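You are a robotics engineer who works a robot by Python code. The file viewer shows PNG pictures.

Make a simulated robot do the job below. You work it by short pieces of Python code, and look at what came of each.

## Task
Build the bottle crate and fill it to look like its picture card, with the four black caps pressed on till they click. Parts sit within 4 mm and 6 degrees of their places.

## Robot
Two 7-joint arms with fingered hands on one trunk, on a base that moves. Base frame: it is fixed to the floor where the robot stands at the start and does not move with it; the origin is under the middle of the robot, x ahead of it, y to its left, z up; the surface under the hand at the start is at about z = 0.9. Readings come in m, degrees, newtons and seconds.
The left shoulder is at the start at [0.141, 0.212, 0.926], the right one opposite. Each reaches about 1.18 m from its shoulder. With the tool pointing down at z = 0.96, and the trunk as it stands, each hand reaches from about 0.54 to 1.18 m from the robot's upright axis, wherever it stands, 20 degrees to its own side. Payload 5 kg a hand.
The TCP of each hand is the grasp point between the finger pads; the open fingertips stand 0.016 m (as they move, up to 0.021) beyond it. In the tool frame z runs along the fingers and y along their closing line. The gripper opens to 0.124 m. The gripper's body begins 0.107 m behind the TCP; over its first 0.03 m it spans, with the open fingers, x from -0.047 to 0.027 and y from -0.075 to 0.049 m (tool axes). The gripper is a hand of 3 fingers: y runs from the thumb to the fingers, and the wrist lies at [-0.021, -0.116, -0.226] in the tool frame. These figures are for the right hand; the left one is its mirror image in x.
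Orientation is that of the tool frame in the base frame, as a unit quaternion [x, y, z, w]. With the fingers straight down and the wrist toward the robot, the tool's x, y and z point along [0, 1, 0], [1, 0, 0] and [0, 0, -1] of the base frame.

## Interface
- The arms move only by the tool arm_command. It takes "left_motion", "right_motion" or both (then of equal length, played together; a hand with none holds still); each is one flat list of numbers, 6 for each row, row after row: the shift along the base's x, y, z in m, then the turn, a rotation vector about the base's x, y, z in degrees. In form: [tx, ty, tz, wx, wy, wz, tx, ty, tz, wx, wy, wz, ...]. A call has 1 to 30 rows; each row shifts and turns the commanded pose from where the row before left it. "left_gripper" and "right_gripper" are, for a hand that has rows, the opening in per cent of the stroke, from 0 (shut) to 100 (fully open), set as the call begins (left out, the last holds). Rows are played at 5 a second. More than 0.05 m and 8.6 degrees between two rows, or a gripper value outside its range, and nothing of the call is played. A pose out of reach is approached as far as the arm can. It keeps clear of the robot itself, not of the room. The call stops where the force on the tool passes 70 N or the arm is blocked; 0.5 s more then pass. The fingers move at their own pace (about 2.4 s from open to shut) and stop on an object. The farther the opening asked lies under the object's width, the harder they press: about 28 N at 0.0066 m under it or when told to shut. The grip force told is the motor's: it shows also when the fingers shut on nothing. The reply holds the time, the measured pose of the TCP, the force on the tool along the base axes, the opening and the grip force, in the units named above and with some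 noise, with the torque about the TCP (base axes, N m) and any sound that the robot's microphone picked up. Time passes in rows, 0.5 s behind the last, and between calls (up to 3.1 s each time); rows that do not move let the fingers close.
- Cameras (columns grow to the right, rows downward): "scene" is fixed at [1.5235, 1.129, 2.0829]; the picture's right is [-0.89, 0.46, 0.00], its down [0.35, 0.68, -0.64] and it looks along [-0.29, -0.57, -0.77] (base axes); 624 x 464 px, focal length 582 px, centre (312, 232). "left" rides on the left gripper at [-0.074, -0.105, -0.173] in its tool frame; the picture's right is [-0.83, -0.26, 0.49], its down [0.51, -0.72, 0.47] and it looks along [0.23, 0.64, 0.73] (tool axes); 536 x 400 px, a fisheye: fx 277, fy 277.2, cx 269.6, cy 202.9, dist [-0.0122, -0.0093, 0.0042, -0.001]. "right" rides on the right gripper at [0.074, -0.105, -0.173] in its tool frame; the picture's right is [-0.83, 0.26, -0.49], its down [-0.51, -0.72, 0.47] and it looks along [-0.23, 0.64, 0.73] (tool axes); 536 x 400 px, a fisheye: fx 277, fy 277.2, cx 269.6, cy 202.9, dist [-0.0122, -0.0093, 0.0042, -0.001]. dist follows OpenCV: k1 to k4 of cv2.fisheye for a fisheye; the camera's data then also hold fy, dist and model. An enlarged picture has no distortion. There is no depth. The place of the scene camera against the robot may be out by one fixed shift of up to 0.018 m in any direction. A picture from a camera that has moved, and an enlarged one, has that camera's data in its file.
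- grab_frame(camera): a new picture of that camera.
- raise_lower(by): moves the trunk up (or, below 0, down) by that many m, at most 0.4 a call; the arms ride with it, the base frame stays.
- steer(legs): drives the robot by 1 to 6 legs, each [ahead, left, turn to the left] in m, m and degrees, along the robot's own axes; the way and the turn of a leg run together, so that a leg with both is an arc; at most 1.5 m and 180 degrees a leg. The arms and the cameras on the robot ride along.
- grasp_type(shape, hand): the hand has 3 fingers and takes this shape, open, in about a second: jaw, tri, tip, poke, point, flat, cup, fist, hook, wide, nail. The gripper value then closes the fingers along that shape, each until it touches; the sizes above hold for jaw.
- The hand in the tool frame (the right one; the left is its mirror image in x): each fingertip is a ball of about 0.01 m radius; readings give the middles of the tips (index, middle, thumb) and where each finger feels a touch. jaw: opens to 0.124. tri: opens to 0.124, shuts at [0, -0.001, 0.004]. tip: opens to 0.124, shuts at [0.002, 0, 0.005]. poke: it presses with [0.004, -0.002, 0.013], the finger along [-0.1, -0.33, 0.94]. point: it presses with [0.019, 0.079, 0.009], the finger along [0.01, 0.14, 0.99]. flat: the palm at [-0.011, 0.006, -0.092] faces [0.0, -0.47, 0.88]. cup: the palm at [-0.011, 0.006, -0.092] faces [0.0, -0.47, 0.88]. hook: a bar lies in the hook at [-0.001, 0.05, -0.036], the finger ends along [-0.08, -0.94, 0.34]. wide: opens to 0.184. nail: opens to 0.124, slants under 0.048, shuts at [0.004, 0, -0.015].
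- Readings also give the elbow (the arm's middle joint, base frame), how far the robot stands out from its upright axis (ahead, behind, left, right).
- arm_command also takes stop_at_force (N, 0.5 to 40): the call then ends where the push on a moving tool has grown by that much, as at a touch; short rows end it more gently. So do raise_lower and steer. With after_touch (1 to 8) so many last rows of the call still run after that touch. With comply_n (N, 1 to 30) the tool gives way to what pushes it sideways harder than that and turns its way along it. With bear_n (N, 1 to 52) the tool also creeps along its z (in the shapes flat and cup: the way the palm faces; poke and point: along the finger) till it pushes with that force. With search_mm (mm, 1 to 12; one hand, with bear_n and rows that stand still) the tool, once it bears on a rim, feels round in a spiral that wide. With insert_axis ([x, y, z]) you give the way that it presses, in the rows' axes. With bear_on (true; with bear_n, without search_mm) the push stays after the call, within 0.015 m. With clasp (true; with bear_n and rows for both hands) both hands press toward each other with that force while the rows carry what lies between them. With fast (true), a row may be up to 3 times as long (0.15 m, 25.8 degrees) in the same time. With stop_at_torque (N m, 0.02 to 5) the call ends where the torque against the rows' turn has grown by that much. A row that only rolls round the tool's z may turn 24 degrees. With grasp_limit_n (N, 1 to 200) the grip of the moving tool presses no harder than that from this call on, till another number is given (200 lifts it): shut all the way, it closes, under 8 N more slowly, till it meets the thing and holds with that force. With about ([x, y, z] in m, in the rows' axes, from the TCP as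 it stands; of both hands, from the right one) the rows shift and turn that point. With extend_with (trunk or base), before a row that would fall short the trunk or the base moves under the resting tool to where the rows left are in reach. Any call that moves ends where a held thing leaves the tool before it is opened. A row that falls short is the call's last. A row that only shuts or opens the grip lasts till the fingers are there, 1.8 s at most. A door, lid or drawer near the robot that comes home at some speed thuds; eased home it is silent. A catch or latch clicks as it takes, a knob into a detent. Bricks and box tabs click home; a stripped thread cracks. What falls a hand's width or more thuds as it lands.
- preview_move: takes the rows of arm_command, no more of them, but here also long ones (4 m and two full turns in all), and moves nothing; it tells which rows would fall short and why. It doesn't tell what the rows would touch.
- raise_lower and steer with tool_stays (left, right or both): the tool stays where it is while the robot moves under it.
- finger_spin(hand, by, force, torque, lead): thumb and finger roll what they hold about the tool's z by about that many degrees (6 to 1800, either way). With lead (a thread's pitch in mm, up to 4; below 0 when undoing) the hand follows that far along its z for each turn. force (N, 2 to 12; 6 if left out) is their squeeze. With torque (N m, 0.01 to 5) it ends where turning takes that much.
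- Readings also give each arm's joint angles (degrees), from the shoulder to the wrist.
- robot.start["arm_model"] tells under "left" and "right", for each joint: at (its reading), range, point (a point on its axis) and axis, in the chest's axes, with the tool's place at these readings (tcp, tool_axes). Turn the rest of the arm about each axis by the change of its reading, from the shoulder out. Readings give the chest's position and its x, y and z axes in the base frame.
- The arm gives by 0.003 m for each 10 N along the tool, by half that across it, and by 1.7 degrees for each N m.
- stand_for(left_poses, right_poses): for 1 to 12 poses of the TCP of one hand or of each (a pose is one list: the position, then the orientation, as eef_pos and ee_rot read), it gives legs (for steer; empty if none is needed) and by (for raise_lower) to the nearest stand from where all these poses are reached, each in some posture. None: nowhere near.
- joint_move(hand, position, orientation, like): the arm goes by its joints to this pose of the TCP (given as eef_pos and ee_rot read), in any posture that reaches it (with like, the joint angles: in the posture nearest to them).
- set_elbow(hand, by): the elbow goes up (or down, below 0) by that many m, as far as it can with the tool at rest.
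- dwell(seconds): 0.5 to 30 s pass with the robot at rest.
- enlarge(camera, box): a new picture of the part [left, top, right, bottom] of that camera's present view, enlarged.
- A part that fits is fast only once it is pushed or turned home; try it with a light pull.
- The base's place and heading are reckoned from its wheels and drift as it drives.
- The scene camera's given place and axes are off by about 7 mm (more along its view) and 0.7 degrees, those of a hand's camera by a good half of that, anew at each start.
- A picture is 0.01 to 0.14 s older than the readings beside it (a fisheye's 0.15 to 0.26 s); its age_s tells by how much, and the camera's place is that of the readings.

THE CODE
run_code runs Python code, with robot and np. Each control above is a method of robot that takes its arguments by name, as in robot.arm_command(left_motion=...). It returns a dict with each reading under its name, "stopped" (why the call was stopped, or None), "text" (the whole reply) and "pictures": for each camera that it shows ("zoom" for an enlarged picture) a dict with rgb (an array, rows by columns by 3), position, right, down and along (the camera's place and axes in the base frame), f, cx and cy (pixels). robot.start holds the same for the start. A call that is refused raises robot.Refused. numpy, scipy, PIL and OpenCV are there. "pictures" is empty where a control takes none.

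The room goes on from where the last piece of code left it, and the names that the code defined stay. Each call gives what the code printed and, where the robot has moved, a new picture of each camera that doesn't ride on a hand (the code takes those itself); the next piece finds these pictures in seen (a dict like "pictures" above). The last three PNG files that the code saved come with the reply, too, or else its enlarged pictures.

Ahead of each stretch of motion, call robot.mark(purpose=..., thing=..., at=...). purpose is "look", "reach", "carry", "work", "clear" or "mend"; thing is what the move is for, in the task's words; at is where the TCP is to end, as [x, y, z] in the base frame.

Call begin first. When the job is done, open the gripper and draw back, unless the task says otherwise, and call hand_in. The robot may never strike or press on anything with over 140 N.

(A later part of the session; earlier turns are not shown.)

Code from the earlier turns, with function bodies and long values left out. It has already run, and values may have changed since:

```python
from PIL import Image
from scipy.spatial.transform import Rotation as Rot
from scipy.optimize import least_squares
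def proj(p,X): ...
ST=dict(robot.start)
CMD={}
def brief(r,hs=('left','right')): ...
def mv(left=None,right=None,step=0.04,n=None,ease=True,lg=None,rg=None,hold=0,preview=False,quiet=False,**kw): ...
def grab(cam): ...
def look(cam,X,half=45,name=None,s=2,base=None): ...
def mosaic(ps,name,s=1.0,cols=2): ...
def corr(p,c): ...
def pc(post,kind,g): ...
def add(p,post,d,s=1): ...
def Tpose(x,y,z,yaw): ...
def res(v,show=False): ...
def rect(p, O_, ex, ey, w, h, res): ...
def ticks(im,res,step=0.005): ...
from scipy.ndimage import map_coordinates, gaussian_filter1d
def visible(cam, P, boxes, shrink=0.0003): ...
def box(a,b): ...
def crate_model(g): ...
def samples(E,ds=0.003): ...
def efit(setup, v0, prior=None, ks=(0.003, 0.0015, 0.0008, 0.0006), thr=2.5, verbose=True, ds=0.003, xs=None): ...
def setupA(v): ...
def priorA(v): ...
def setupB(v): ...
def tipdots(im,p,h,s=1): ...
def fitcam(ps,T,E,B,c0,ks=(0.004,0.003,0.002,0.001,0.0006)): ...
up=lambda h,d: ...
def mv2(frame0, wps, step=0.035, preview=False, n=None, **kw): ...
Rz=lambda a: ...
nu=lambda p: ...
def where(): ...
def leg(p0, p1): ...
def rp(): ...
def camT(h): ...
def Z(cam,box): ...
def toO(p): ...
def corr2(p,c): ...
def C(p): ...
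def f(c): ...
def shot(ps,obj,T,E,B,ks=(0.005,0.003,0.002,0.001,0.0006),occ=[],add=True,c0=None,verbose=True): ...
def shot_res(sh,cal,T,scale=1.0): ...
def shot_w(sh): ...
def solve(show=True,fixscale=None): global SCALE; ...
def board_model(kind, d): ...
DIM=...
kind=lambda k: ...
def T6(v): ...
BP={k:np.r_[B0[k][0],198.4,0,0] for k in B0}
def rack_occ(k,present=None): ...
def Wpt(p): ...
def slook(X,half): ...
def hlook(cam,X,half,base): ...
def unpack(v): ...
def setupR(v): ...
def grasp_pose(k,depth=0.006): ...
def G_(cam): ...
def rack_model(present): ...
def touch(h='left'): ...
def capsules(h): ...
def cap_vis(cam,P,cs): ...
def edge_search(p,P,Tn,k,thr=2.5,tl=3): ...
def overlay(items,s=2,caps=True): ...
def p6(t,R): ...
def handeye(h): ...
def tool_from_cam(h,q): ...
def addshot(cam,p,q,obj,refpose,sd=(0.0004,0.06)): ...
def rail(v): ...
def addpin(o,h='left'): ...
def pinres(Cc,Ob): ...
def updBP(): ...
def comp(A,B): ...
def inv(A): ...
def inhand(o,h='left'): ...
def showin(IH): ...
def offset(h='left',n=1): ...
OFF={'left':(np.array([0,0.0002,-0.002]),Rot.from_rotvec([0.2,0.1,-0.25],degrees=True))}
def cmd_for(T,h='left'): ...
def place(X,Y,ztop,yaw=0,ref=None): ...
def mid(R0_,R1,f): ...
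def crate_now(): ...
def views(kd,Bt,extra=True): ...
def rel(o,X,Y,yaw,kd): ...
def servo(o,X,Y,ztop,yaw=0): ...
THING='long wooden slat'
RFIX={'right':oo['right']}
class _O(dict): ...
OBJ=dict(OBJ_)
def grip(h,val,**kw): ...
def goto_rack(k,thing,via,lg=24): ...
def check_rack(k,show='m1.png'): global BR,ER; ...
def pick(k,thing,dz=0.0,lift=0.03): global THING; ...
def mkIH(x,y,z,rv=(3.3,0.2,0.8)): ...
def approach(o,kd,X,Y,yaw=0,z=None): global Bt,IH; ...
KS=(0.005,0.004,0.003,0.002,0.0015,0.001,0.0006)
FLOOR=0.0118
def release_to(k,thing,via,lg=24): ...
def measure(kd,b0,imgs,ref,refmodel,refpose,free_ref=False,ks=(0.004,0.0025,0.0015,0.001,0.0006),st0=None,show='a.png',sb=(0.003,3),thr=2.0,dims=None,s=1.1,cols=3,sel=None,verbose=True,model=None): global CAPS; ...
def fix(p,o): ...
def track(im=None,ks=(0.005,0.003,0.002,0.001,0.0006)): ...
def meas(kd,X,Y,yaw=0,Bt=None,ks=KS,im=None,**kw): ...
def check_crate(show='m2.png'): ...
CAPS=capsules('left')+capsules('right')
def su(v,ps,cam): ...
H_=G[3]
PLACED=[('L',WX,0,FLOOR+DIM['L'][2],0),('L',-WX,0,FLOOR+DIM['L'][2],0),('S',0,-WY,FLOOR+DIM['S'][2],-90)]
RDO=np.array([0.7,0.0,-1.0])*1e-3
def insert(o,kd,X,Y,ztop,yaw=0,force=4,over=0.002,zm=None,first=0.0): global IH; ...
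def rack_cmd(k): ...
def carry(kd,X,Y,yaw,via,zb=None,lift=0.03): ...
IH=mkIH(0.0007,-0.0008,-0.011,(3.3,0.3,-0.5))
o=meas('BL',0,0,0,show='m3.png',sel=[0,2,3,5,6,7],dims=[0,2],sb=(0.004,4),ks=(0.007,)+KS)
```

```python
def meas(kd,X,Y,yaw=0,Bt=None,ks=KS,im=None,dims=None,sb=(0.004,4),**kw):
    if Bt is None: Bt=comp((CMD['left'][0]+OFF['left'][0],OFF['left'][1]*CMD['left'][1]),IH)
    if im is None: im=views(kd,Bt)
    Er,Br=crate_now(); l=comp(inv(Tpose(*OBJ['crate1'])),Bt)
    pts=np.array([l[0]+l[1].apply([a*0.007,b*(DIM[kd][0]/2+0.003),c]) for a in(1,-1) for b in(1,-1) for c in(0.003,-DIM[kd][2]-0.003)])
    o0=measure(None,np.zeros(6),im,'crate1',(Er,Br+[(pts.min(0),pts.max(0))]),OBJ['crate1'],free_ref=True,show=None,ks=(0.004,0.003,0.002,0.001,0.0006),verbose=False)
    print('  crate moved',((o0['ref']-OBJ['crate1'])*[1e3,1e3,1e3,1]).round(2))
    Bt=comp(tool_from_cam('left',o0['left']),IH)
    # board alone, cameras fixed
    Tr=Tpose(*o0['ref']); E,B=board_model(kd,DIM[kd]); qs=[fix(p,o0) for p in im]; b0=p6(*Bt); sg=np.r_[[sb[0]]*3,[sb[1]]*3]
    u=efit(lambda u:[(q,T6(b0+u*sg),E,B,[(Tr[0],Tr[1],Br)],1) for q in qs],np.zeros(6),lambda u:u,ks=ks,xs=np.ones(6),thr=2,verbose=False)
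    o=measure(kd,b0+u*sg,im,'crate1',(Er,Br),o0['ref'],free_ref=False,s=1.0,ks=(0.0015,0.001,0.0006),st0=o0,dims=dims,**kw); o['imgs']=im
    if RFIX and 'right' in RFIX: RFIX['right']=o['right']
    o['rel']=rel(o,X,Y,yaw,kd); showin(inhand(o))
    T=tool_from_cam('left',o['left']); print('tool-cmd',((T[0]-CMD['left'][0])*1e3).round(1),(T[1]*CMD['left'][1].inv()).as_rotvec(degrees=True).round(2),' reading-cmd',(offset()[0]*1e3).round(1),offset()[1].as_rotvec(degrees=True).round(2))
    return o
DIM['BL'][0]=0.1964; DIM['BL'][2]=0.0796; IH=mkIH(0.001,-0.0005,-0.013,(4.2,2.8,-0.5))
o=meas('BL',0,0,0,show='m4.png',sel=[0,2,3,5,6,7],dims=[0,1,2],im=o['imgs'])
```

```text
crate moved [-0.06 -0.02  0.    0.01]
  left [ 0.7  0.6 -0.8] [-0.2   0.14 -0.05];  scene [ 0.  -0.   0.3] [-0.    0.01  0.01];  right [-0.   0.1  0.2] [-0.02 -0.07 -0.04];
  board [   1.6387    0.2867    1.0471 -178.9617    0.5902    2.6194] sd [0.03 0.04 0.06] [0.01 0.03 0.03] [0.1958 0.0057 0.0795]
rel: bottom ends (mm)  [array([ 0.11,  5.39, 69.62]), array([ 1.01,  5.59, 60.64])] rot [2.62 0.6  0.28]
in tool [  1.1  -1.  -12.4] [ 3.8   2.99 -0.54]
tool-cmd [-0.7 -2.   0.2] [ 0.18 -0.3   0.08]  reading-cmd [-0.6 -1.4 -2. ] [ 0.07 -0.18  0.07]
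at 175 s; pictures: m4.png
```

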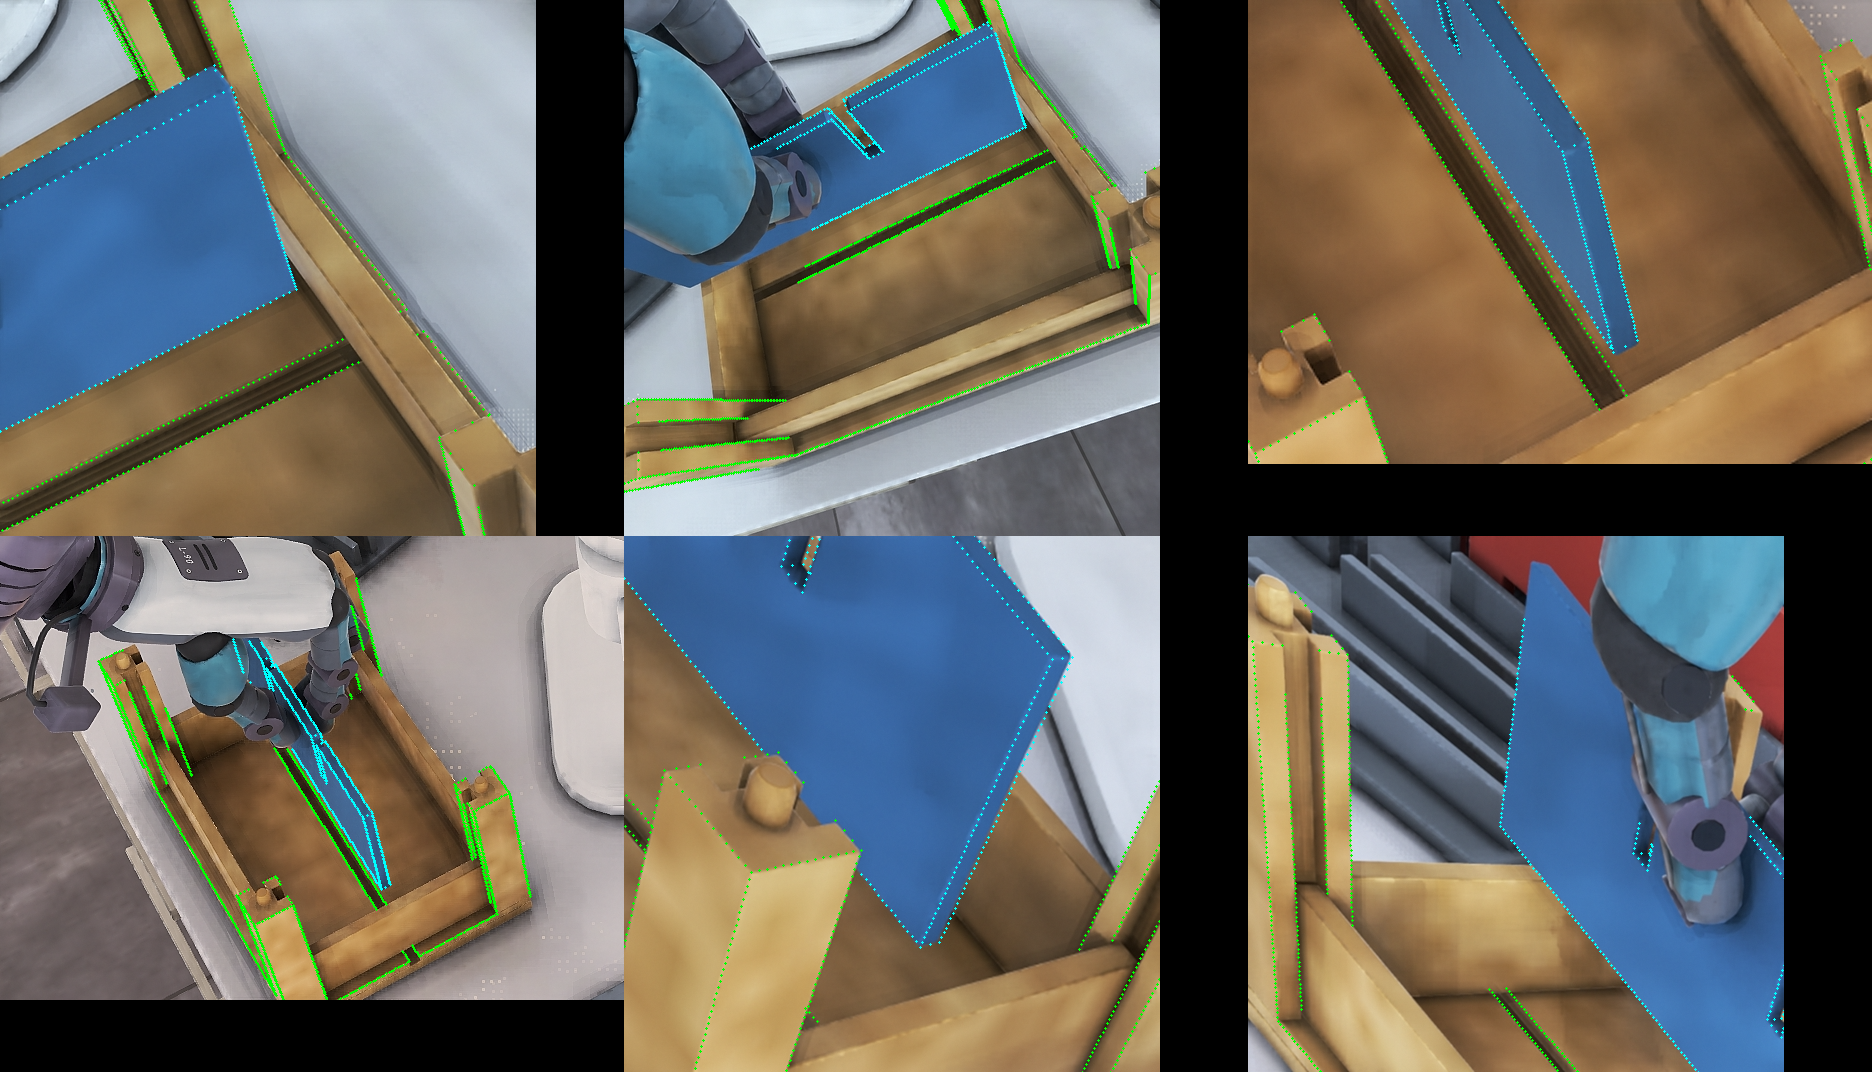

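```python
DIM['BL'][:3]=[0.1958,0.0058,0.0795]; DIM['BS'][1]=0.0058; DIM['BS'][2]=0.0737
OBJ['crate1']=o['ref']; IH=inhand(o)
T1,_=servo(o,0,0,0.060+0.0795); T2,Bt=servo(o,0,0,FLOOR+0.003+0.0795)
r=mv(left=T1,n=2,quiet=True)
r=mv(left=T2,n=9,ease=False,stop_at_force=4)
```

```text
t=178.4 stopped=None
 left p=[1.6392, 0.2922, 0.9834] F=[-0.5, -1.9, 0.2] T=[-0.01, 0.0, -0.02] w=0.0002 g=26.4 q=[104.9, 30.2, -93.3, 121.5, 39.5, -86.8, 94.3] elb=[1.794, -0.1828, 1.225]
  * left_touch: [[-0.0108, 0.0005, 0.0038], [0.0173, 0.0019, 0.0037], [-0.0007, -0.0051, 0.0033]]
  * left joints allow a turn about the tool's z of: [250.0, -80.0]
at 178 s; pictures: scene
```

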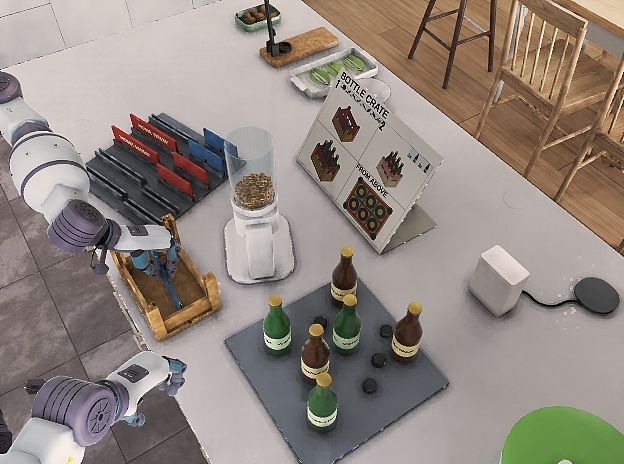

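```python
o=meas('BL',0,0,0,show='m5.png',sel=[0,2,3,5,6,7],sb=(0.002,1.5),ks=(0.003,0.002,0.0015,0.001,0.0006))
```

```text
crate moved [-0.03  0.55  0.    0.02]
  left [-0.7  0.4 -0.5] [ 0.04 -0.08  0.19];  scene [-0.1 -0.3 -0.2] [ 0.01 -0.    0.  ];  right [ 0.7  0.3 -0.2] [-0.03  0.09 -0.02];
  board [   1.6418    0.2912    1.0086 -181.3899    1.474    -1.355 ] sd [0.04 0.04 0.1 ] [0.02 0.04 0.06] []
rel: bottom ends (mm)  [array([-0.25, -3.9 , 24.35]), array([-7.49, -3.71, 28.98])] rot [-1.33  1.5  -2.14]
in tool [ -0.3  -2.  -14.3] [5.43 1.4  1.5 ]
tool-cmd [-0.2 -0.8 10. ] [-0.01 -0.22  0.08]  reading-cmd [ 0.2 -0.1 -1.1] [-0.05 -0.39 -0.22]
at 178 s; pictures: m5.png
```

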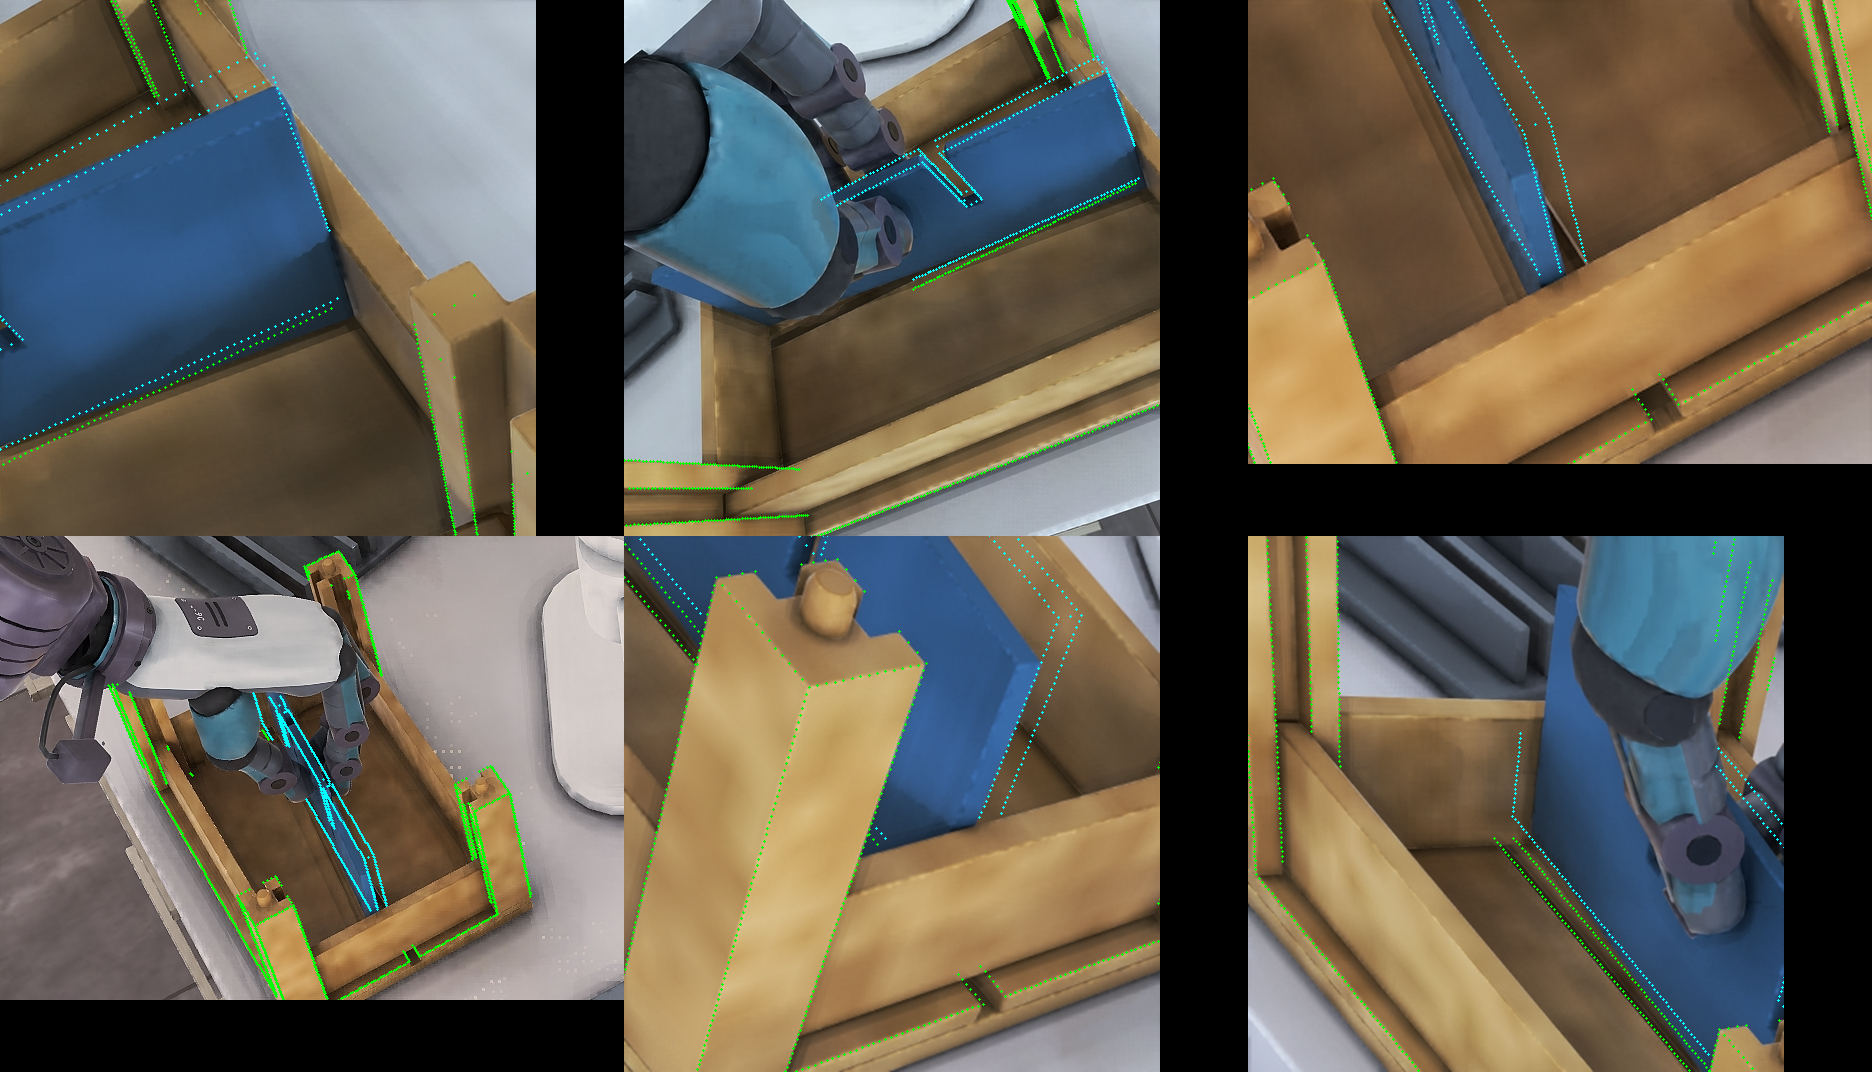

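```python
def colour_img(p,kd):
    key='sc_'+kd[0]
    if key not in p:
        a=p['rgb'].astype(np.float32); R_,G_c,B_=a[...,0],a[...,1],a[...,2]
        if kd[0]=='B': s_=np.clip(((B_-G_c)/(B_+G_c+10)-0.10)/0.08,0,1)
        elif kd[0]=='R': s_=np.clip(((R_-G_c)/(R_+G_c+10)-0.25)/0.13,0,1)
        elif kd[0]=='K': s_=np.clip((75-a.max(2))/25,0,1)
        p[key]=s_
    return p[key]
def hits(cam,D,boxes):
    hit=np.zeros(len(D),bool); D=np.where(np.abs(D)<1e-9,1e-9,D)
    for lo,hi in boxes:
        t1=(lo-cam)/D; t2=(hi-cam)/D; hit|=(np.minimum(t1,t2).max(1)<np.maximum(t1,t2).min(1))
    return hit
def silfit(kd,b0,qs,occ,sg,ks=(0.010,0.006,0.004,0.002,0.001)):
    E,B=board_model(kd,DIM[kd]); ids,ts=samples(E,0.003); Pl=E[ids,0]+(E[ids,1]-E[ids,0])*ts[:,None]; Tl=E[ids,1]-E[ids,0]; Tl/=np.linalg.norm(Tl,axis=1,keepdims=True)
    u=np.zeros(6)
    for km in ks:
        t,R=T6(b0+u*sg); M=[]; P=t+R.apply(Pl)
        for q in qs:
            cl=R.inv().apply(q['position']-t); vis=visible(cl,Pl,B)&cap_vis(q['position'],P,CAPS)
            for t2,R2,B2 in occ: vis&=visible(R2.inv().apply(q['position']-t2),R2.inv().apply(P-t2),B2,shrink=-0.001)
            nl=np.cross(Pl-cl,Tl); nl/=np.maximum(np.linalg.norm(nl,axis=1,keepdims=True),1e-9)
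            hp=hits(cl,Pl+nl*0.0003-cl,B); hm=hits(cl,Pl-nl*0.0003-cl,B); vis&=hp!=hm
            out=R.apply(nl*np.where(hp,-1,1)[:,None]); uv=proj(q,P); d=proj(q,P+out*1e-4)-uv; tt=proj(q,P+R.apply(Tl)*1e-4)-uv
            tt/=np.maximum(np.linalg.norm(tt,axis=1,keepdims=True),1e-12); n=np.c_[-tt[:,1],tt[:,0]]; ppm=(d*n).sum(1)*1e4; n*=np.sign(ppm)[:,None]; ppm=np.abs(ppm)
            H,W=q['rgb'].shape[:2]; vis&=(uv[:,0]>4)&(uv[:,0]<W-4)&(uv[:,1]>4)&(uv[:,1]<H-4)&(((P-q['position'])@q['along'])>0.02)
            idx=np.where(vis)[0]
            if len(idx)==0: M.append(None); continue
            off=np.linspace(-km*1.2,km*1.2,97); Gd=uv[idx,None,:]+(off[None,:]*ppm[idx,None])[...,None]*n[idx,None,:]-0.5
            pr=map_coordinates(colour_img(q,kd),[Gd[...,1],Gd[...,0]],order=1,mode='nearest')
            sgm=max(1.0,0.0004/(off[1]-off[0])); g=-gaussian_filter1d(pr,sgm,axis=1,order=1)*sgm*2.5
            j=np.argmax(g*np.exp(-0.5*(off/km)**2),1); ok=g[np.arange(len(idx)),j]>0.4
            M.append((idx[ok],(uv[idx]+(off[j]*ppm[idx])[:,None]*n[idx])[ok],n[idx][ok],ppm[idx][ok]))
        def f(u):
            t,R=T6(b0+u*sg); e=[((proj(q,t+R.apply(Pl[m[0]]))-m[1])*m[2]).sum(1)/m[3] for q,m in zip(qs,M) if m is not None and len(m[0])]
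            e=np.concatenate(e)/(km/4); return np.r_[np.sign(e)*np.sqrt(np.log1p(e**2)),u]
        u=least_squares(f,u,max_nfev=20).x
    print('  silhouette pts',[0 if m is None else len(m[0]) for m in M])
    return b0+u*sg
def meas(kd,X,Y,yaw=0,Bt=None,ks=KS,im=None,dims=None,sb=(0.004,3),**kw):
    global CAPS
    Tpred=(CMD['left'][0]+OFF['left'][0],OFF['left'][1]*CMD['left'][1])
    if Bt is None: Bt=comp(Tpred,IH)
    if im is None: im=views(kd,Bt)
    Er,Br=crate_now(); l=comp(inv(Tpose(*OBJ['crate1'])),Bt)
    pts=np.array([l[0]+l[1].apply([a*0.007,b*(DIM[kd][0]/2+0.003),c]) for a in(1,-1) for b in(1,-1) for c in(0.003,-DIM[kd][2]-0.003)])
    fx=[p for p in im if p['cam']!='left']; lf=[p for p in im if p['cam']=='left']
    o0=measure(None,np.zeros(6),fx,'crate1',(Er,Br+[(pts.min(0),pts.max(0))]),OBJ['crate1'],free_ref=True,show=None,ks=(0.003,0.002,0.001,0.0006),verbose=False)
    print('  crate moved',((o0['ref']-OBJ['crate1'])*[1e3,1e3,1e3,1]).round(2))
    Tr=Tpose(*o0['ref']); occ=[(Tr[0],Tr[1],Br)]; b0=p6(*Bt); sg=np.r_[[sb[0]]*3,[sb[1]]*3]
    o0['left']=C(lf[0]); qs=[fix(p,o0) for p in fx]
    b=silfit(kd,b0,qs,occ,sg)
    # the board in the left camera's own frame gives that camera's start pose
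    bl=silfit(kd,b,[fix(p,o0) for p in lf],occ,np.r_[[0.002]*3,[0.15]*3])
    D=comp(T6(b),inv(T6(bl))); q=o0['left']
    o0['left']={'position':D[0]+D[1].apply(q['position']),**{k:D[1].apply(q[k]) for k in('right','down','along')}}
    print('  left start shift',((o0['left']['position']-q['position'])*1e3).round(1))
    o=measure(kd,b,im,'crate1',(Er,Br),o0['ref'],free_ref=False,s=1.0,ks=(0.0015,0.001,0.001,0.0006),st0=o0,dims=dims,**kw); o['imgs']=im
    print('  fine - silhouette',((o['b']-b)*[1e3,1e3,1e3,1,1,1]).round(2))
    if RFIX and 'right' in RFIX: RFIX['right']=o['right']
    o['rel']=rel(o,X,Y,yaw,kd); showin(inhand(o))
    T=tool_from_cam('left',o['left']); print('tool-cmd',((T[0]-CMD['left'][0])*1e3).round(1),(T[1]*CMD['left'][1].inv()).as_rotvec(degrees=True).round(2),' reading-cmd',(offset()[0]*1e3).round(1),offset()[1].as_rotvec(degrees=True).round(2))
    return o
o=meas('BL',0,0,0,show='m6.png',sel=[0,2,3,5,6,7],im=o['imgs'])
```

```text
crate moved [-0.03  0.55  0.    0.02]
  silhouette pts [28, 25, 47, 27, 22, 44]
  silhouette pts [34, 55, 77]
  left start shift [-0.9  0.6  2.4]
  left [0.  0.  0.7] [-0.12 -0.01 -0.11];  scene [-0.1 -0.3 -0.1] [ 0. -0. -0.];  right [ 0.8  0.5 -0.5] [-0.08  0.1  -0.03];
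  board [   1.6413    0.2914    0.9992 -184.9209    0.5869   -0.1561] sd [0.02 0.03 0.06] [0.01 0.02 0.04] []
  fine - silhouette [-0.54  0.12  0.06 -0.06  0.58 -0.13]
rel: bottom ends (mm)  [array([ 7.6 , -2.86, 16.94]), array([-11.8 ,  -1.89,  17.47])] rot [-0.13  0.59 -5.69]
in tool [ -0.7  -1.2 -12.6] [4.42 2.5  4.81]
tool-cmd [ 0.3 -1.   2.2] [-0.01 -0.41 -0.23]  reading-cmd [ 0.2 -0.1 -1.1] [-0.05 -0.39 -0.22]
at 178 s; pictures: m6.png
```

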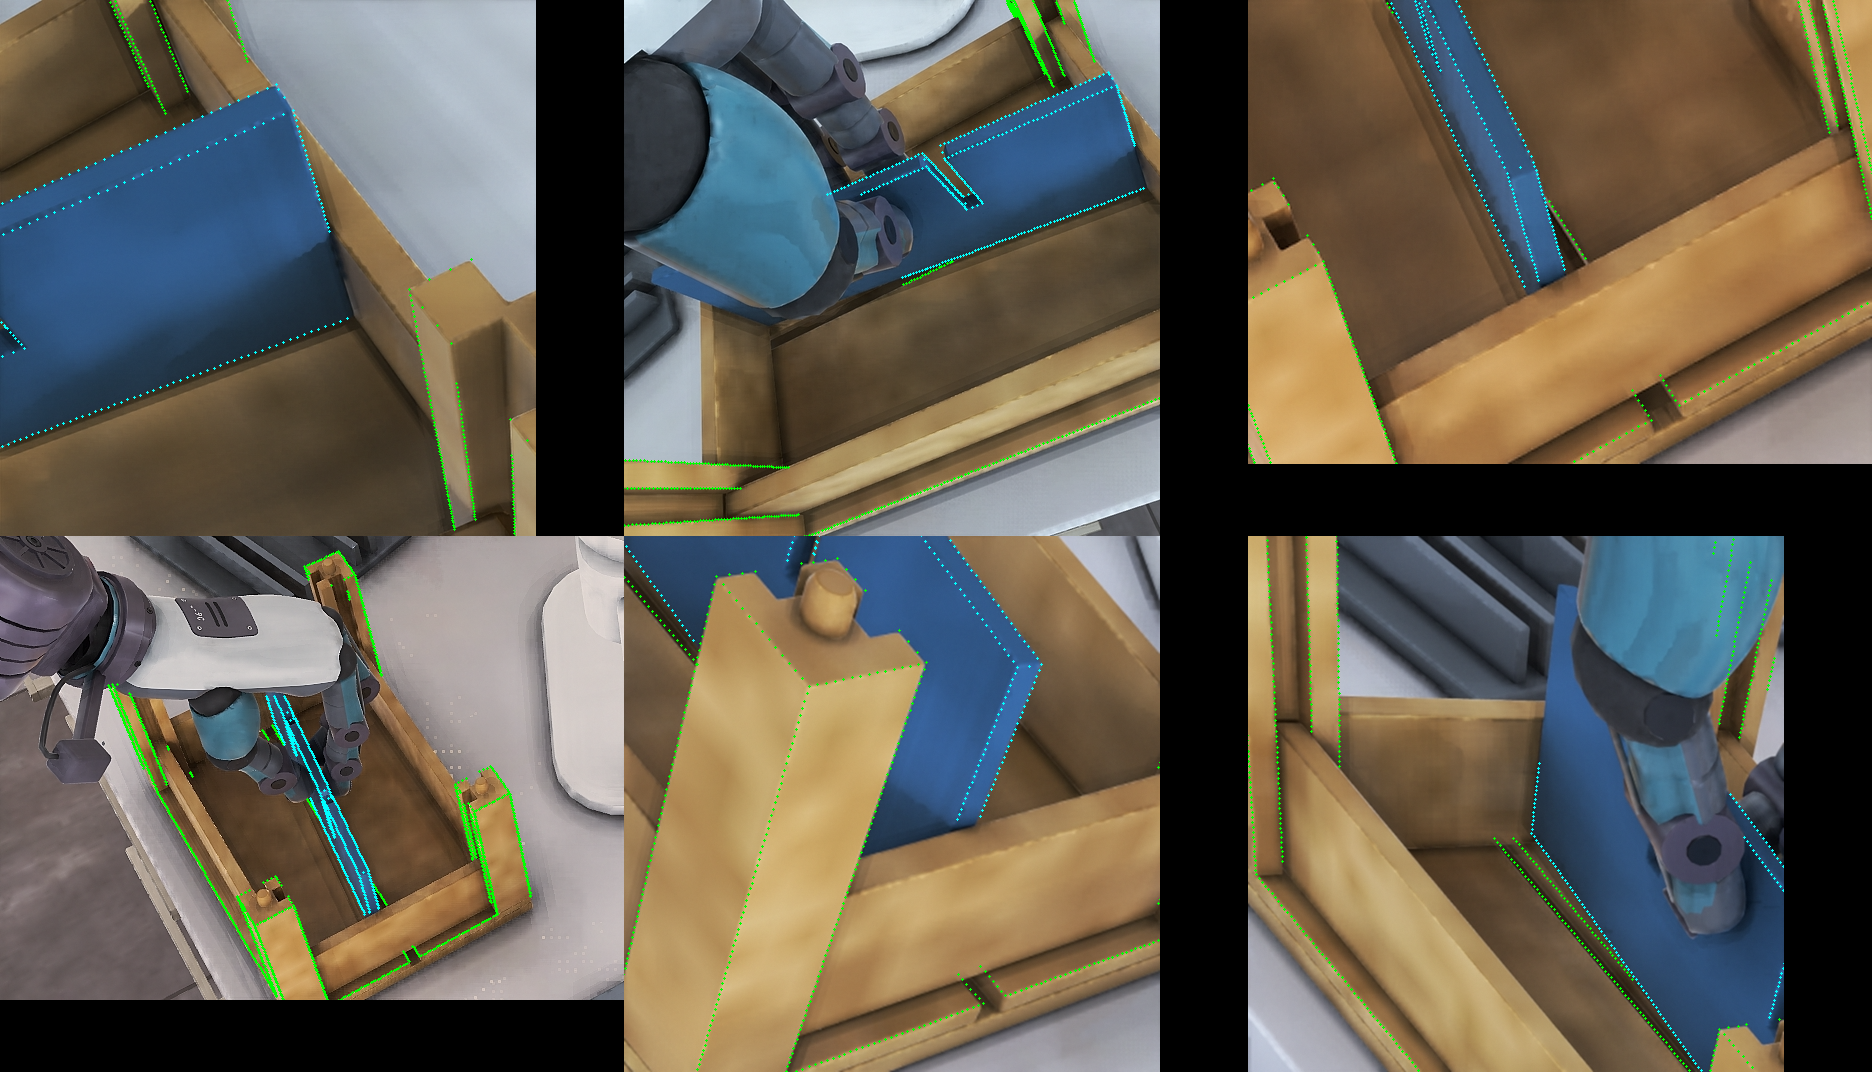

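```python
print(CMD['left'][0],CMD['left'][1].as_quat()); print(OFF); print(RDO); print(BP); print(DIM); print(PLACED); print(OBJ); print(o['b'],o['ref'],o['rel']); print(THING); brief({**ST,'text':''})
```

```text
[1.639  0.2923 0.9845] [-0.7072  0.7056  0.0427 -0.0082]
{'left': (array([ 0.001 , -0.0005,  0.001 ]), Rotation.from_matrix(array([[ 1.    ,  0.0017, -0.0035],
                            [-0.0017,  1.    , -0.0017],
                            [ 0.0035,  0.0017,  1.    ]])))}
[ 0.0007  0.     -0.001 ]
{'L1': array([  1.6445,  -0.1445,   0.9496, 197.9606,   0.    ,   0.    ]), 'L2': array([  1.5798,  -0.1654,   0.9496, 197.9606,   0.    ,   0.    ]), 'S1': array([  1.596 ,   0.0375,   0.9496, 197.9606,   0.    ,   0.    ]), 'S2': array([  1.539 ,   0.019 ,   0.9496, 197.9606,   0.    ,   0.    ]), 'RL1': array([  1.5151,  -0.1864,   0.9743, 197.9606,   0.    ,   0.    ]), 'RL2': array([  1.4504,  -0.2074,   0.9743, 197.9606,   0.    ,   0.    ]), 'RS1': array([  1.4819,   0.0004,   0.9743, 197.9606,   0.    ,   0.    ]), 'RS2': array([  1.4248,  -0.0181,   0.9743, 197.9606,   0.    ,   0.    ]), 'BL': array([  1.3857,  -0.2283,   0.9868, 197.9606,   0.    ,   0.    ]), 'BS1': array([  1.3677,  -0.0366,   0.981 , 197.9606,   0.    ,   0.    ]), 'BS2': array([  1.3107,  -0.0551,   0.981 , 197.9606,   0.    ,   0.    ])}
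{'L': [np.float64(0.19245124679667), 0.0078, 0.0428, 0.0015, 0], 'S': [np.float64(0.12456689235779819), 0.0078, 0.0428, 0.0015, 0], 'RL': [np.float64(0.19269348932892907), 0.0076, 0.065, np.float64(0.017588125074318943), np.float64(0.04385896992838462)], 'RS': [np.float64(0.12519340771115944), 0.0076, 0.065, np.float64(0.017588125074318943), np.float64(0.04385896992838462)], 'BL': [0.1958, 0.0058, 0.0795, 0.0339, 0.0399], 'BS': [0.1289, 0.0058, 0.0737, 0.0071, 0.0393]}
[('L', np.float64(0.06954609804537362), 0, 0.054599999999999996, 0), ('L', np.float64(-0.06954609804537362), 0, 0.054599999999999996, 0), ('S', 0, np.float64(-0.1035855183140783), 0.054599999999999996, -90), ('S', 0, np.float64(0.1035855183140783), 0.054599999999999996, -90)]
{'crate0': array([0.6505, 0.1274, 0.9015, 6.657 ]), 'rack': array([  1.6445,  -0.1445,   0.9496, 197.9606]), 'crate1_old': array([  1.6388,   0.2871,   0.9025, 181.7281]), 'crate1': array([  1.6401,   0.2886,   0.9025, 180.7476])}
[   1.6413    0.2914    0.9992 -184.9209    0.5869   -0.1561] [  1.6401   0.2891   0.9025 180.7684] (array([-0.0013, -0.0022,  0.0967]), Rotation.from_matrix(array([[ 0.995 ,  0.0991,  0.0105],
                            [-0.0991,  0.9951,  0.0017],
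                            [-0.0102, -0.0027,  0.9999]])))
long blue divider
t=178.4 stopped=None
 left p=[1.6392, 0.2922, 0.9834] F=[-0.5, -1.9, 0.2] T=[-0.01, 0.0, -0.02] w=0.0002 g=26.4 q=[104.9, 30.2, -93.3, 121.5, 39.5, -86.8, 94.3] elb=[1.794, -0.1828, 1.225]
 right p=[1.7921, 0.6187, 1.0804] F=[-0.2, 0.5, 0.9] T=[-0.01, 0.02, 0.0] w=0.0513 g=0.1 q=[96.8, 99.8, -72.5, 137.2, 83.0, -53.4, 16.8] elb=[2.2582, 0.933, 1.3078]
  *
at 178 s; pictures: none, as the robot has not moved
```

```python
o_prev=o
IH=inhand(o)
o2=meas('BL',0,0,0,Bt=T6(o['b']),show='bl_a.png',sel=[0,1,2,5,6,8])
mosaic([G_('scene'),G_('left'),G_('right')],'bl_b.png',1.2,3)
```

```text
  crate moved [0.02 0.61 0.   0.01]
  silhouette pts [27, 25, 45, 26, 26, 41]
  silhouette pts [33, 54, 75]
  left start shift [-1.   0.9  2.6]
  left [ 0.1 -0.3  0.5] [-0.02  0.05 -0.05];  scene [-0.1 -0.3 -0.1] [ 0. -0. -0.];  right [ 0.7  0.4 -0.4] [-0.07  0.09 -0.03];
  board [  1.6414   0.2914   0.9993 175.0669   0.6141  -0.1237] sd [0.02 0.03 0.06] [0.01 0.02 0.04] []
  fine - silhouette [-0.52 -0.07 -0.13 -0.06  0.43 -0.32]
rel: bottom ends (mm)  [array([ 7.57, -2.76, 17.1 ]), array([-11.83,  -1.79,  17.53])] rot [-0.09  0.62 -5.69]
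in tool [ -0.7  -1.3 -12.7] [4.41 2.54 4.82]
tool-cmd [ 0.3 -1.   2.2] [-0.01 -0.44 -0.24]  reading-cmd [ 0.2 -0.1 -1.1] [-0.05 -0.39 -0.22]
at 178 s; pictures: bl_a.png
```

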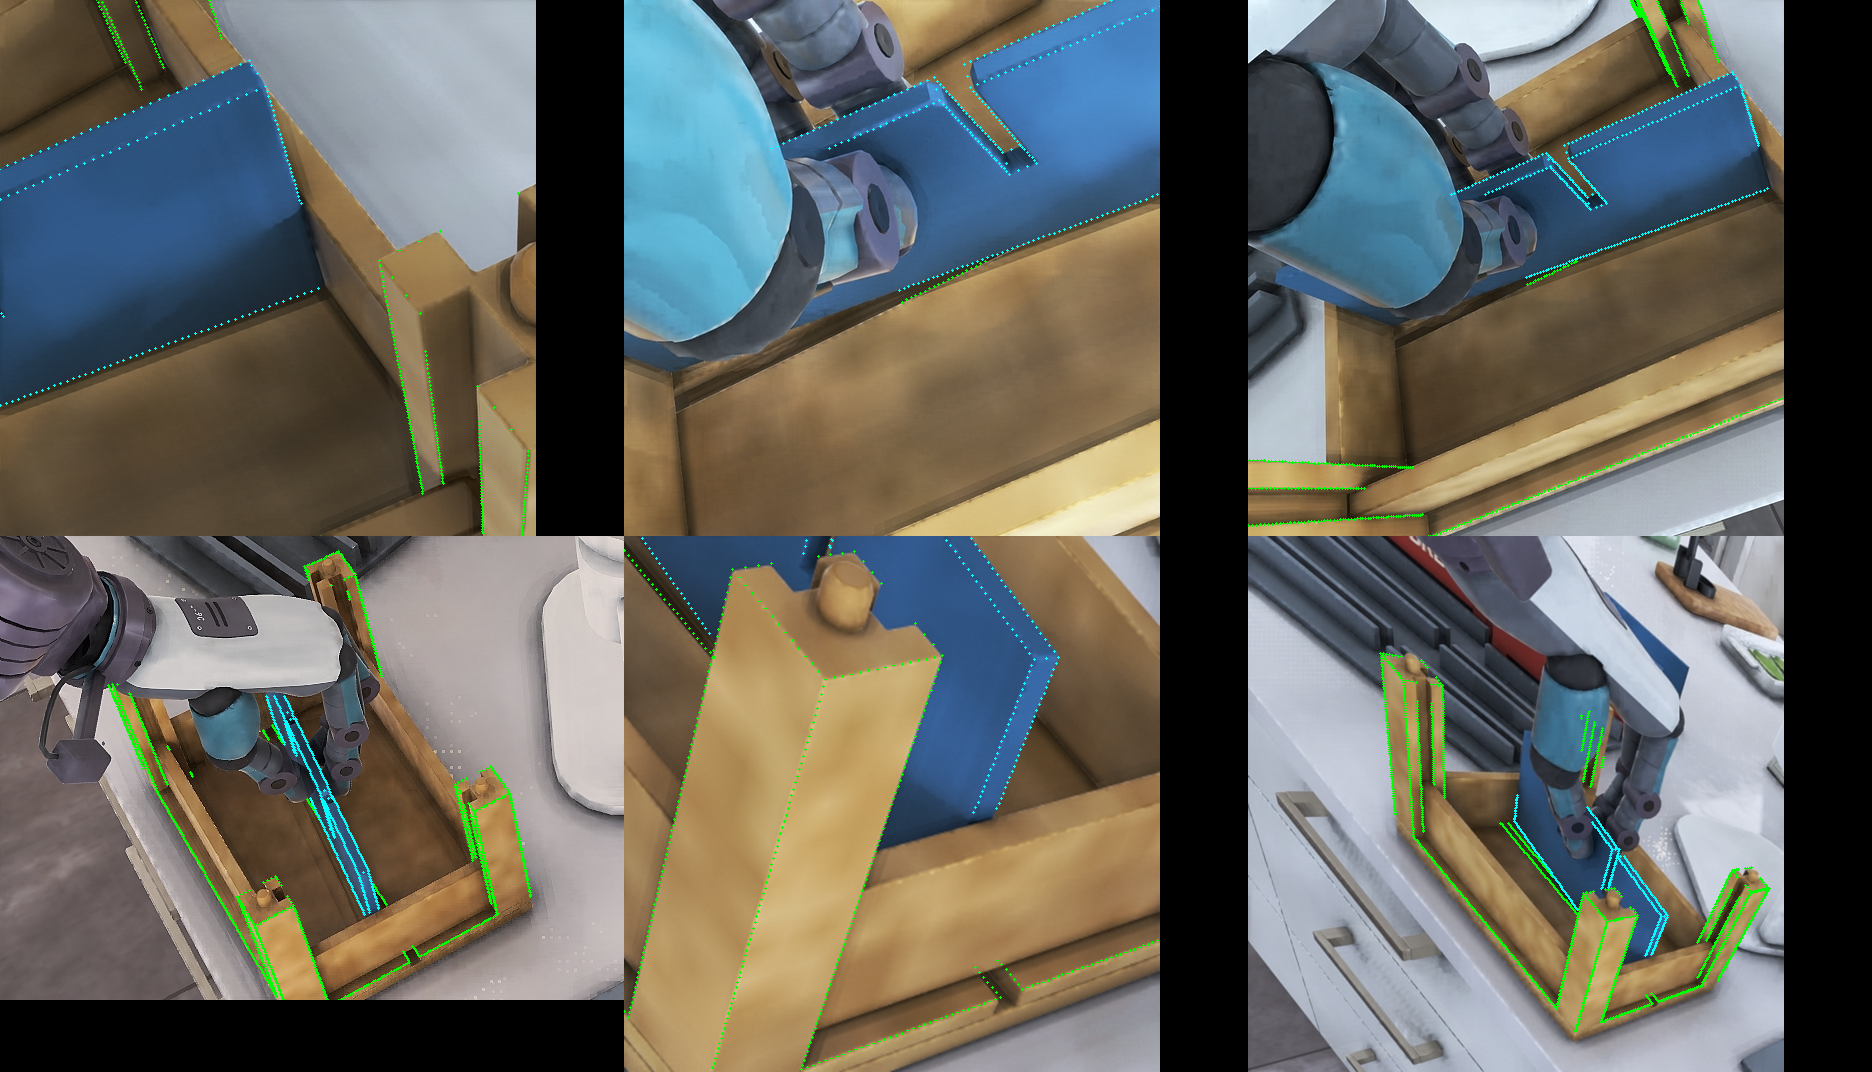

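```python
o=o2
OBJ['crate1']=o['ref']; IH=inhand(o)
Tn,Bt=servo(o,0,0,FLOOR+0.004+DIM['BL'][2],0)
robot.mark(purpose='carry',thing=THING,at=list(map(float,Tn[0])))
P0,R0_=CMD['left']
print(Tn[0]-P0)
r=mv(left=[(np.array([P0[0],Tn[0][1],P0[2]]),R0_),Tn],n=4)
```

```text
[-0.0015 -0.0025 -0.0015]
t=179.7 stopped=None
 left p=[1.636, 0.2897, 0.982] F=[0.1, 0.0, 0.6] T=[0.02, -0.01, 0.03] w=0.0001 g=26.1 q=[104.7, 28.9, -93.4, 121.1, 38.8, -91.2, 99.3] elb=[1.7887, -0.1706, 1.2234]
  * left_touch: [[-0.0078, 0.0025, 0.0047], [0.0148, 0.001, 0.0026], [-0.0012, -0.005, 0.0039]]
  * left joints allow a turn about the tool's z of: [260.0, -80.0]
at 180 s; pictures: scene
```

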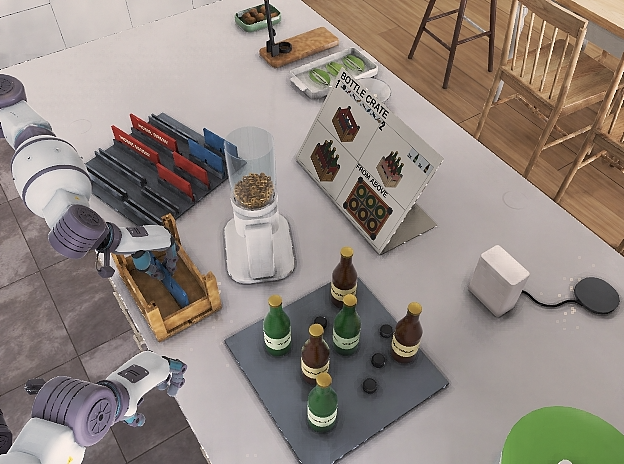

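```python
o=meas('BL',0,0,0,show='bl_c.png',sel=[0,1,2,5,6,8])
```

```text
crate moved [-0.06 -0.04  0.    0.  ]
  silhouette pts [24, 29, 50, 27, 37, 71]
  silhouette pts [28, 46, 74]
  left start shift [ 2.   1.  -0.4]
  left [-1.7 -0.2 -1.1] [-0.16 -0.16  0.15];  scene [-0.3 -0.2  0.1] [ 0.01 -0.    0.02];  right [-0.2 -0.4 -0.3] [0.03 0.   0.01];
  board [   1.6388    0.2896    0.9941 -173.4366    1.9779    0.4377] sd [0.02 0.03 0.07] [0.02 0.02 0.03] []
  fine - silhouette [-0.66 -0.64 -0.78  0.13  0.41 -0.23]
rel: bottom ends (mm)  [array([-11.37,  -0.59,  12.9 ]), array([ 8.38,  0.41, 11.41])] rot [0.34 2.   5.8 ]
in tool [ -0.9   0.2 -12.4] [ 6.35  3.03 -1.26]
tool-cmd [ 0.5 -0.6 -1.3] [-0.13 -0.36 -0.48]  reading-cmd [-1.5 -0.1 -1. ] [-0.05 -0.34 -0.21]
at 180 s; pictures: bl_c.png
```

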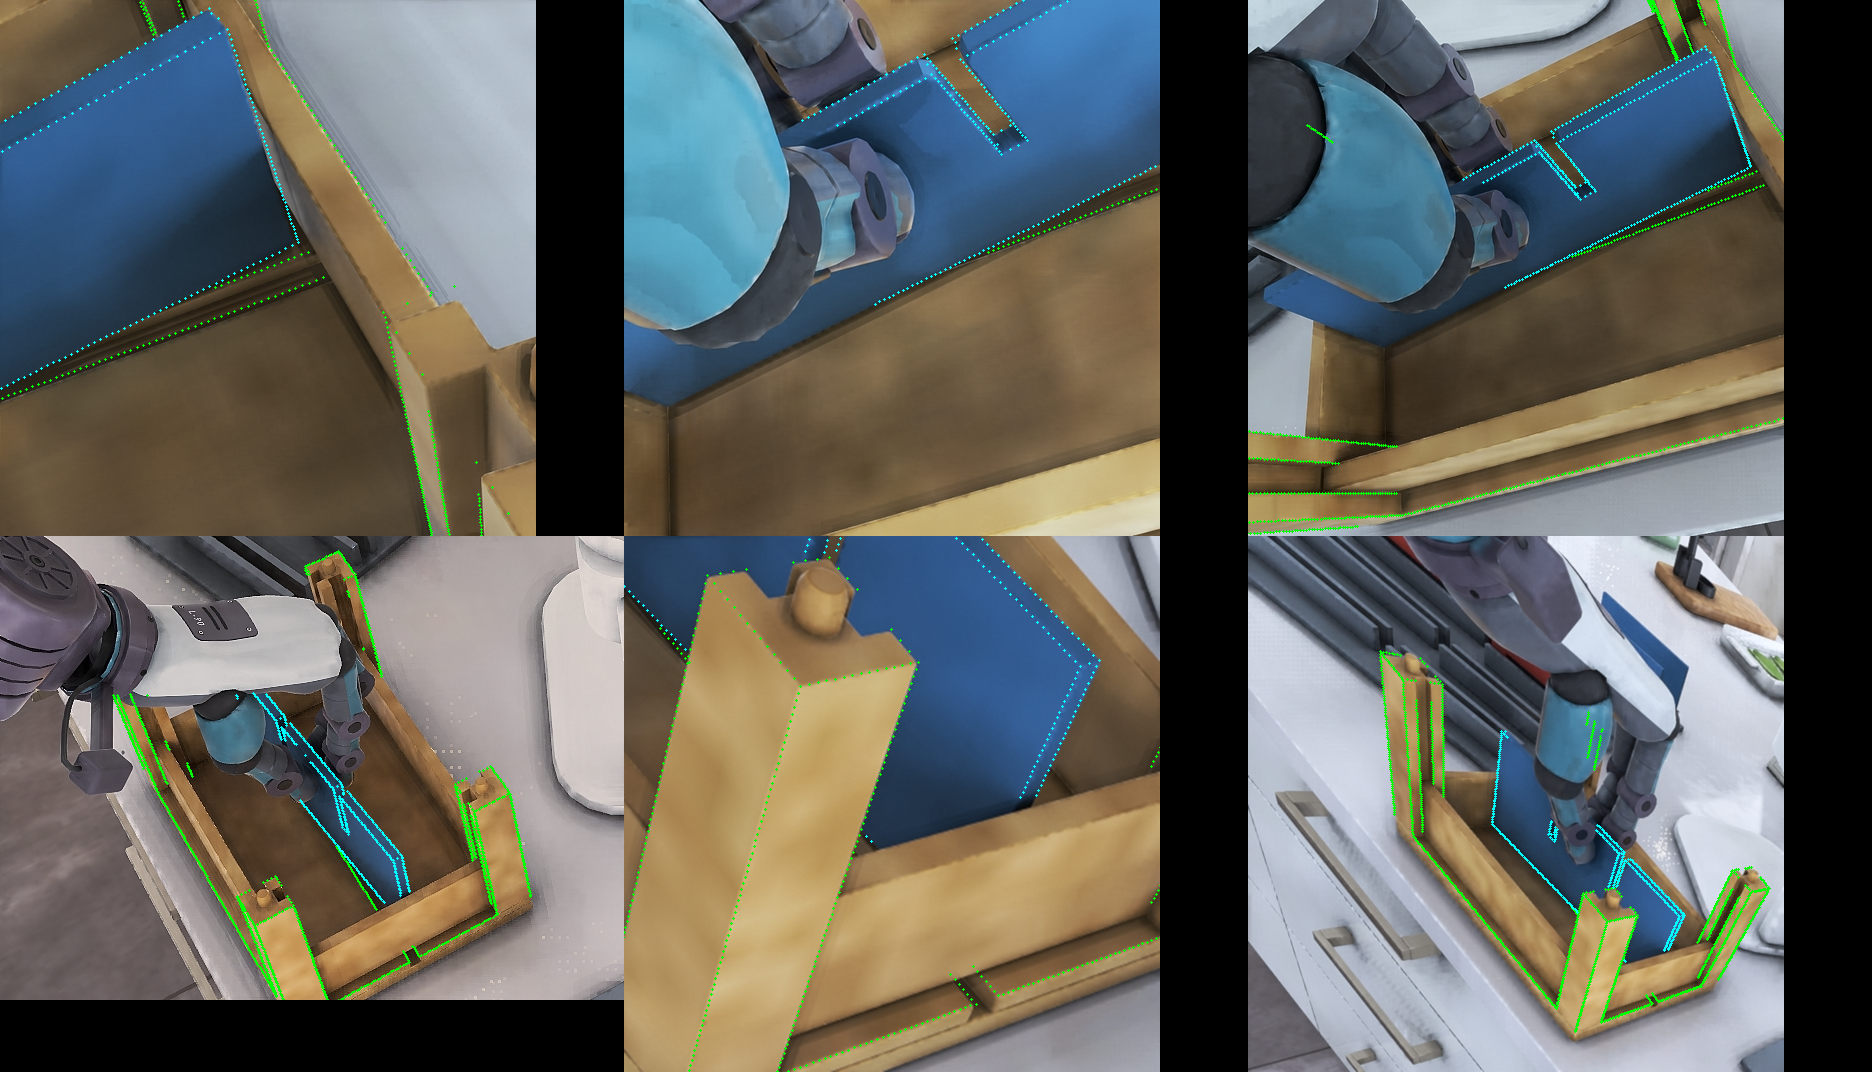

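```python
OBJ['crate1']=o['ref']; IH=inhand(o)
Tn,Bt=servo(o,0,0,FLOOR+0.003+DIM['BL'][2],0)
robot.mark(purpose='carry',thing=THING,at=list(map(float,Tn[0])))
P0,R0_=CMD['left']
print(Tn[0]-P0)
r=mv(left=[(np.array([P0[0],P0[1],Tn[0][2]]),R0_),Tn],n=5)
```

```text
[ 0.0009 -0.0002  0.0027]
t=181.0 stopped=None
 left p=[1.64, 0.288, 0.9845] F=[-0.3, 0.1, -1.0] T=[-0.03, 0.02, -0.02] w=0.0004 g=26.0 q=[104.6, 31.1, -93.9, 123.2, 35.9, -86.7, 95.9] elb=[1.7979, -0.1882, 1.2228]
  * left_touch: [[-0.0068, 0.0018, 0.005], [0.015, 0.0011, 0.003], [-0.0013, -0.0046, 0.0038]]
  * left joints allow a turn about the tool's z of: [250.0, -80.0]
at 181 s; pictures: scene
```

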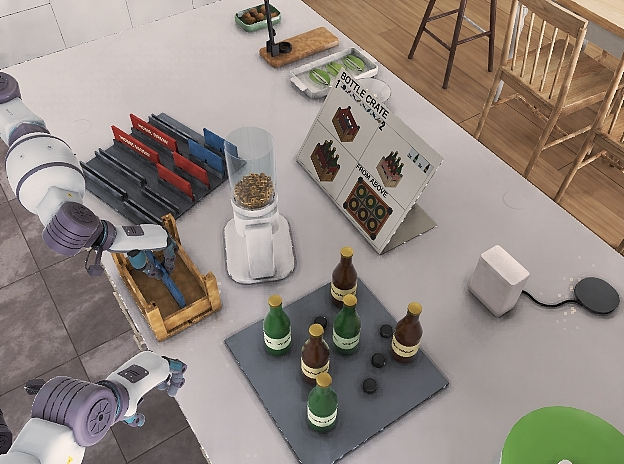

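```python
o=meas('BL',0,0,0,show='bl_d.png',sel=[0,1,2,5,6,8])
```

```text
crate moved [ 0.   -0.01  0.   -0.  ]
  silhouette pts [28, 31, 49, 31, 29, 68]
  silhouette pts [34, 55, 81]
  left start shift [-0.1  1.   0.3]
  left [-0.4 -1.  -0.9] [-0.03  0.17  0.05];  scene [-0.2 -0.3 -0.1] [0.   0.01 0.01];  right [ 0.6  0.5 -0.9] [-0.13  0.12 -0.01];
  board [   1.6416    0.2882    0.9978 -177.4399   -0.8879   -0.4138] sd [0.02 0.03 0.06] [0.01 0.02 0.03] []
  fine - silhouette [-0.48 -0.87 -0.18  0.17  0.17 -0.11]
rel: bottom ends (mm)  [array([-3.35,  0.4 , 15.11]), array([ 2.79,  0.5 , 16.52])] rot [-0.4  -0.89  1.8 ]
in tool [ -1.1  -0.3 -12.7] [ 5.52  3.35 -2.56]
tool-cmd [ 1.4 -1.7 -0.6] [ 0.46 -0.23 -0.02]  reading-cmd [ 1.5 -1.6 -1.2] [ 0.34 -0.16  0.  ]
at 181 s; pictures: bl_d.png
```

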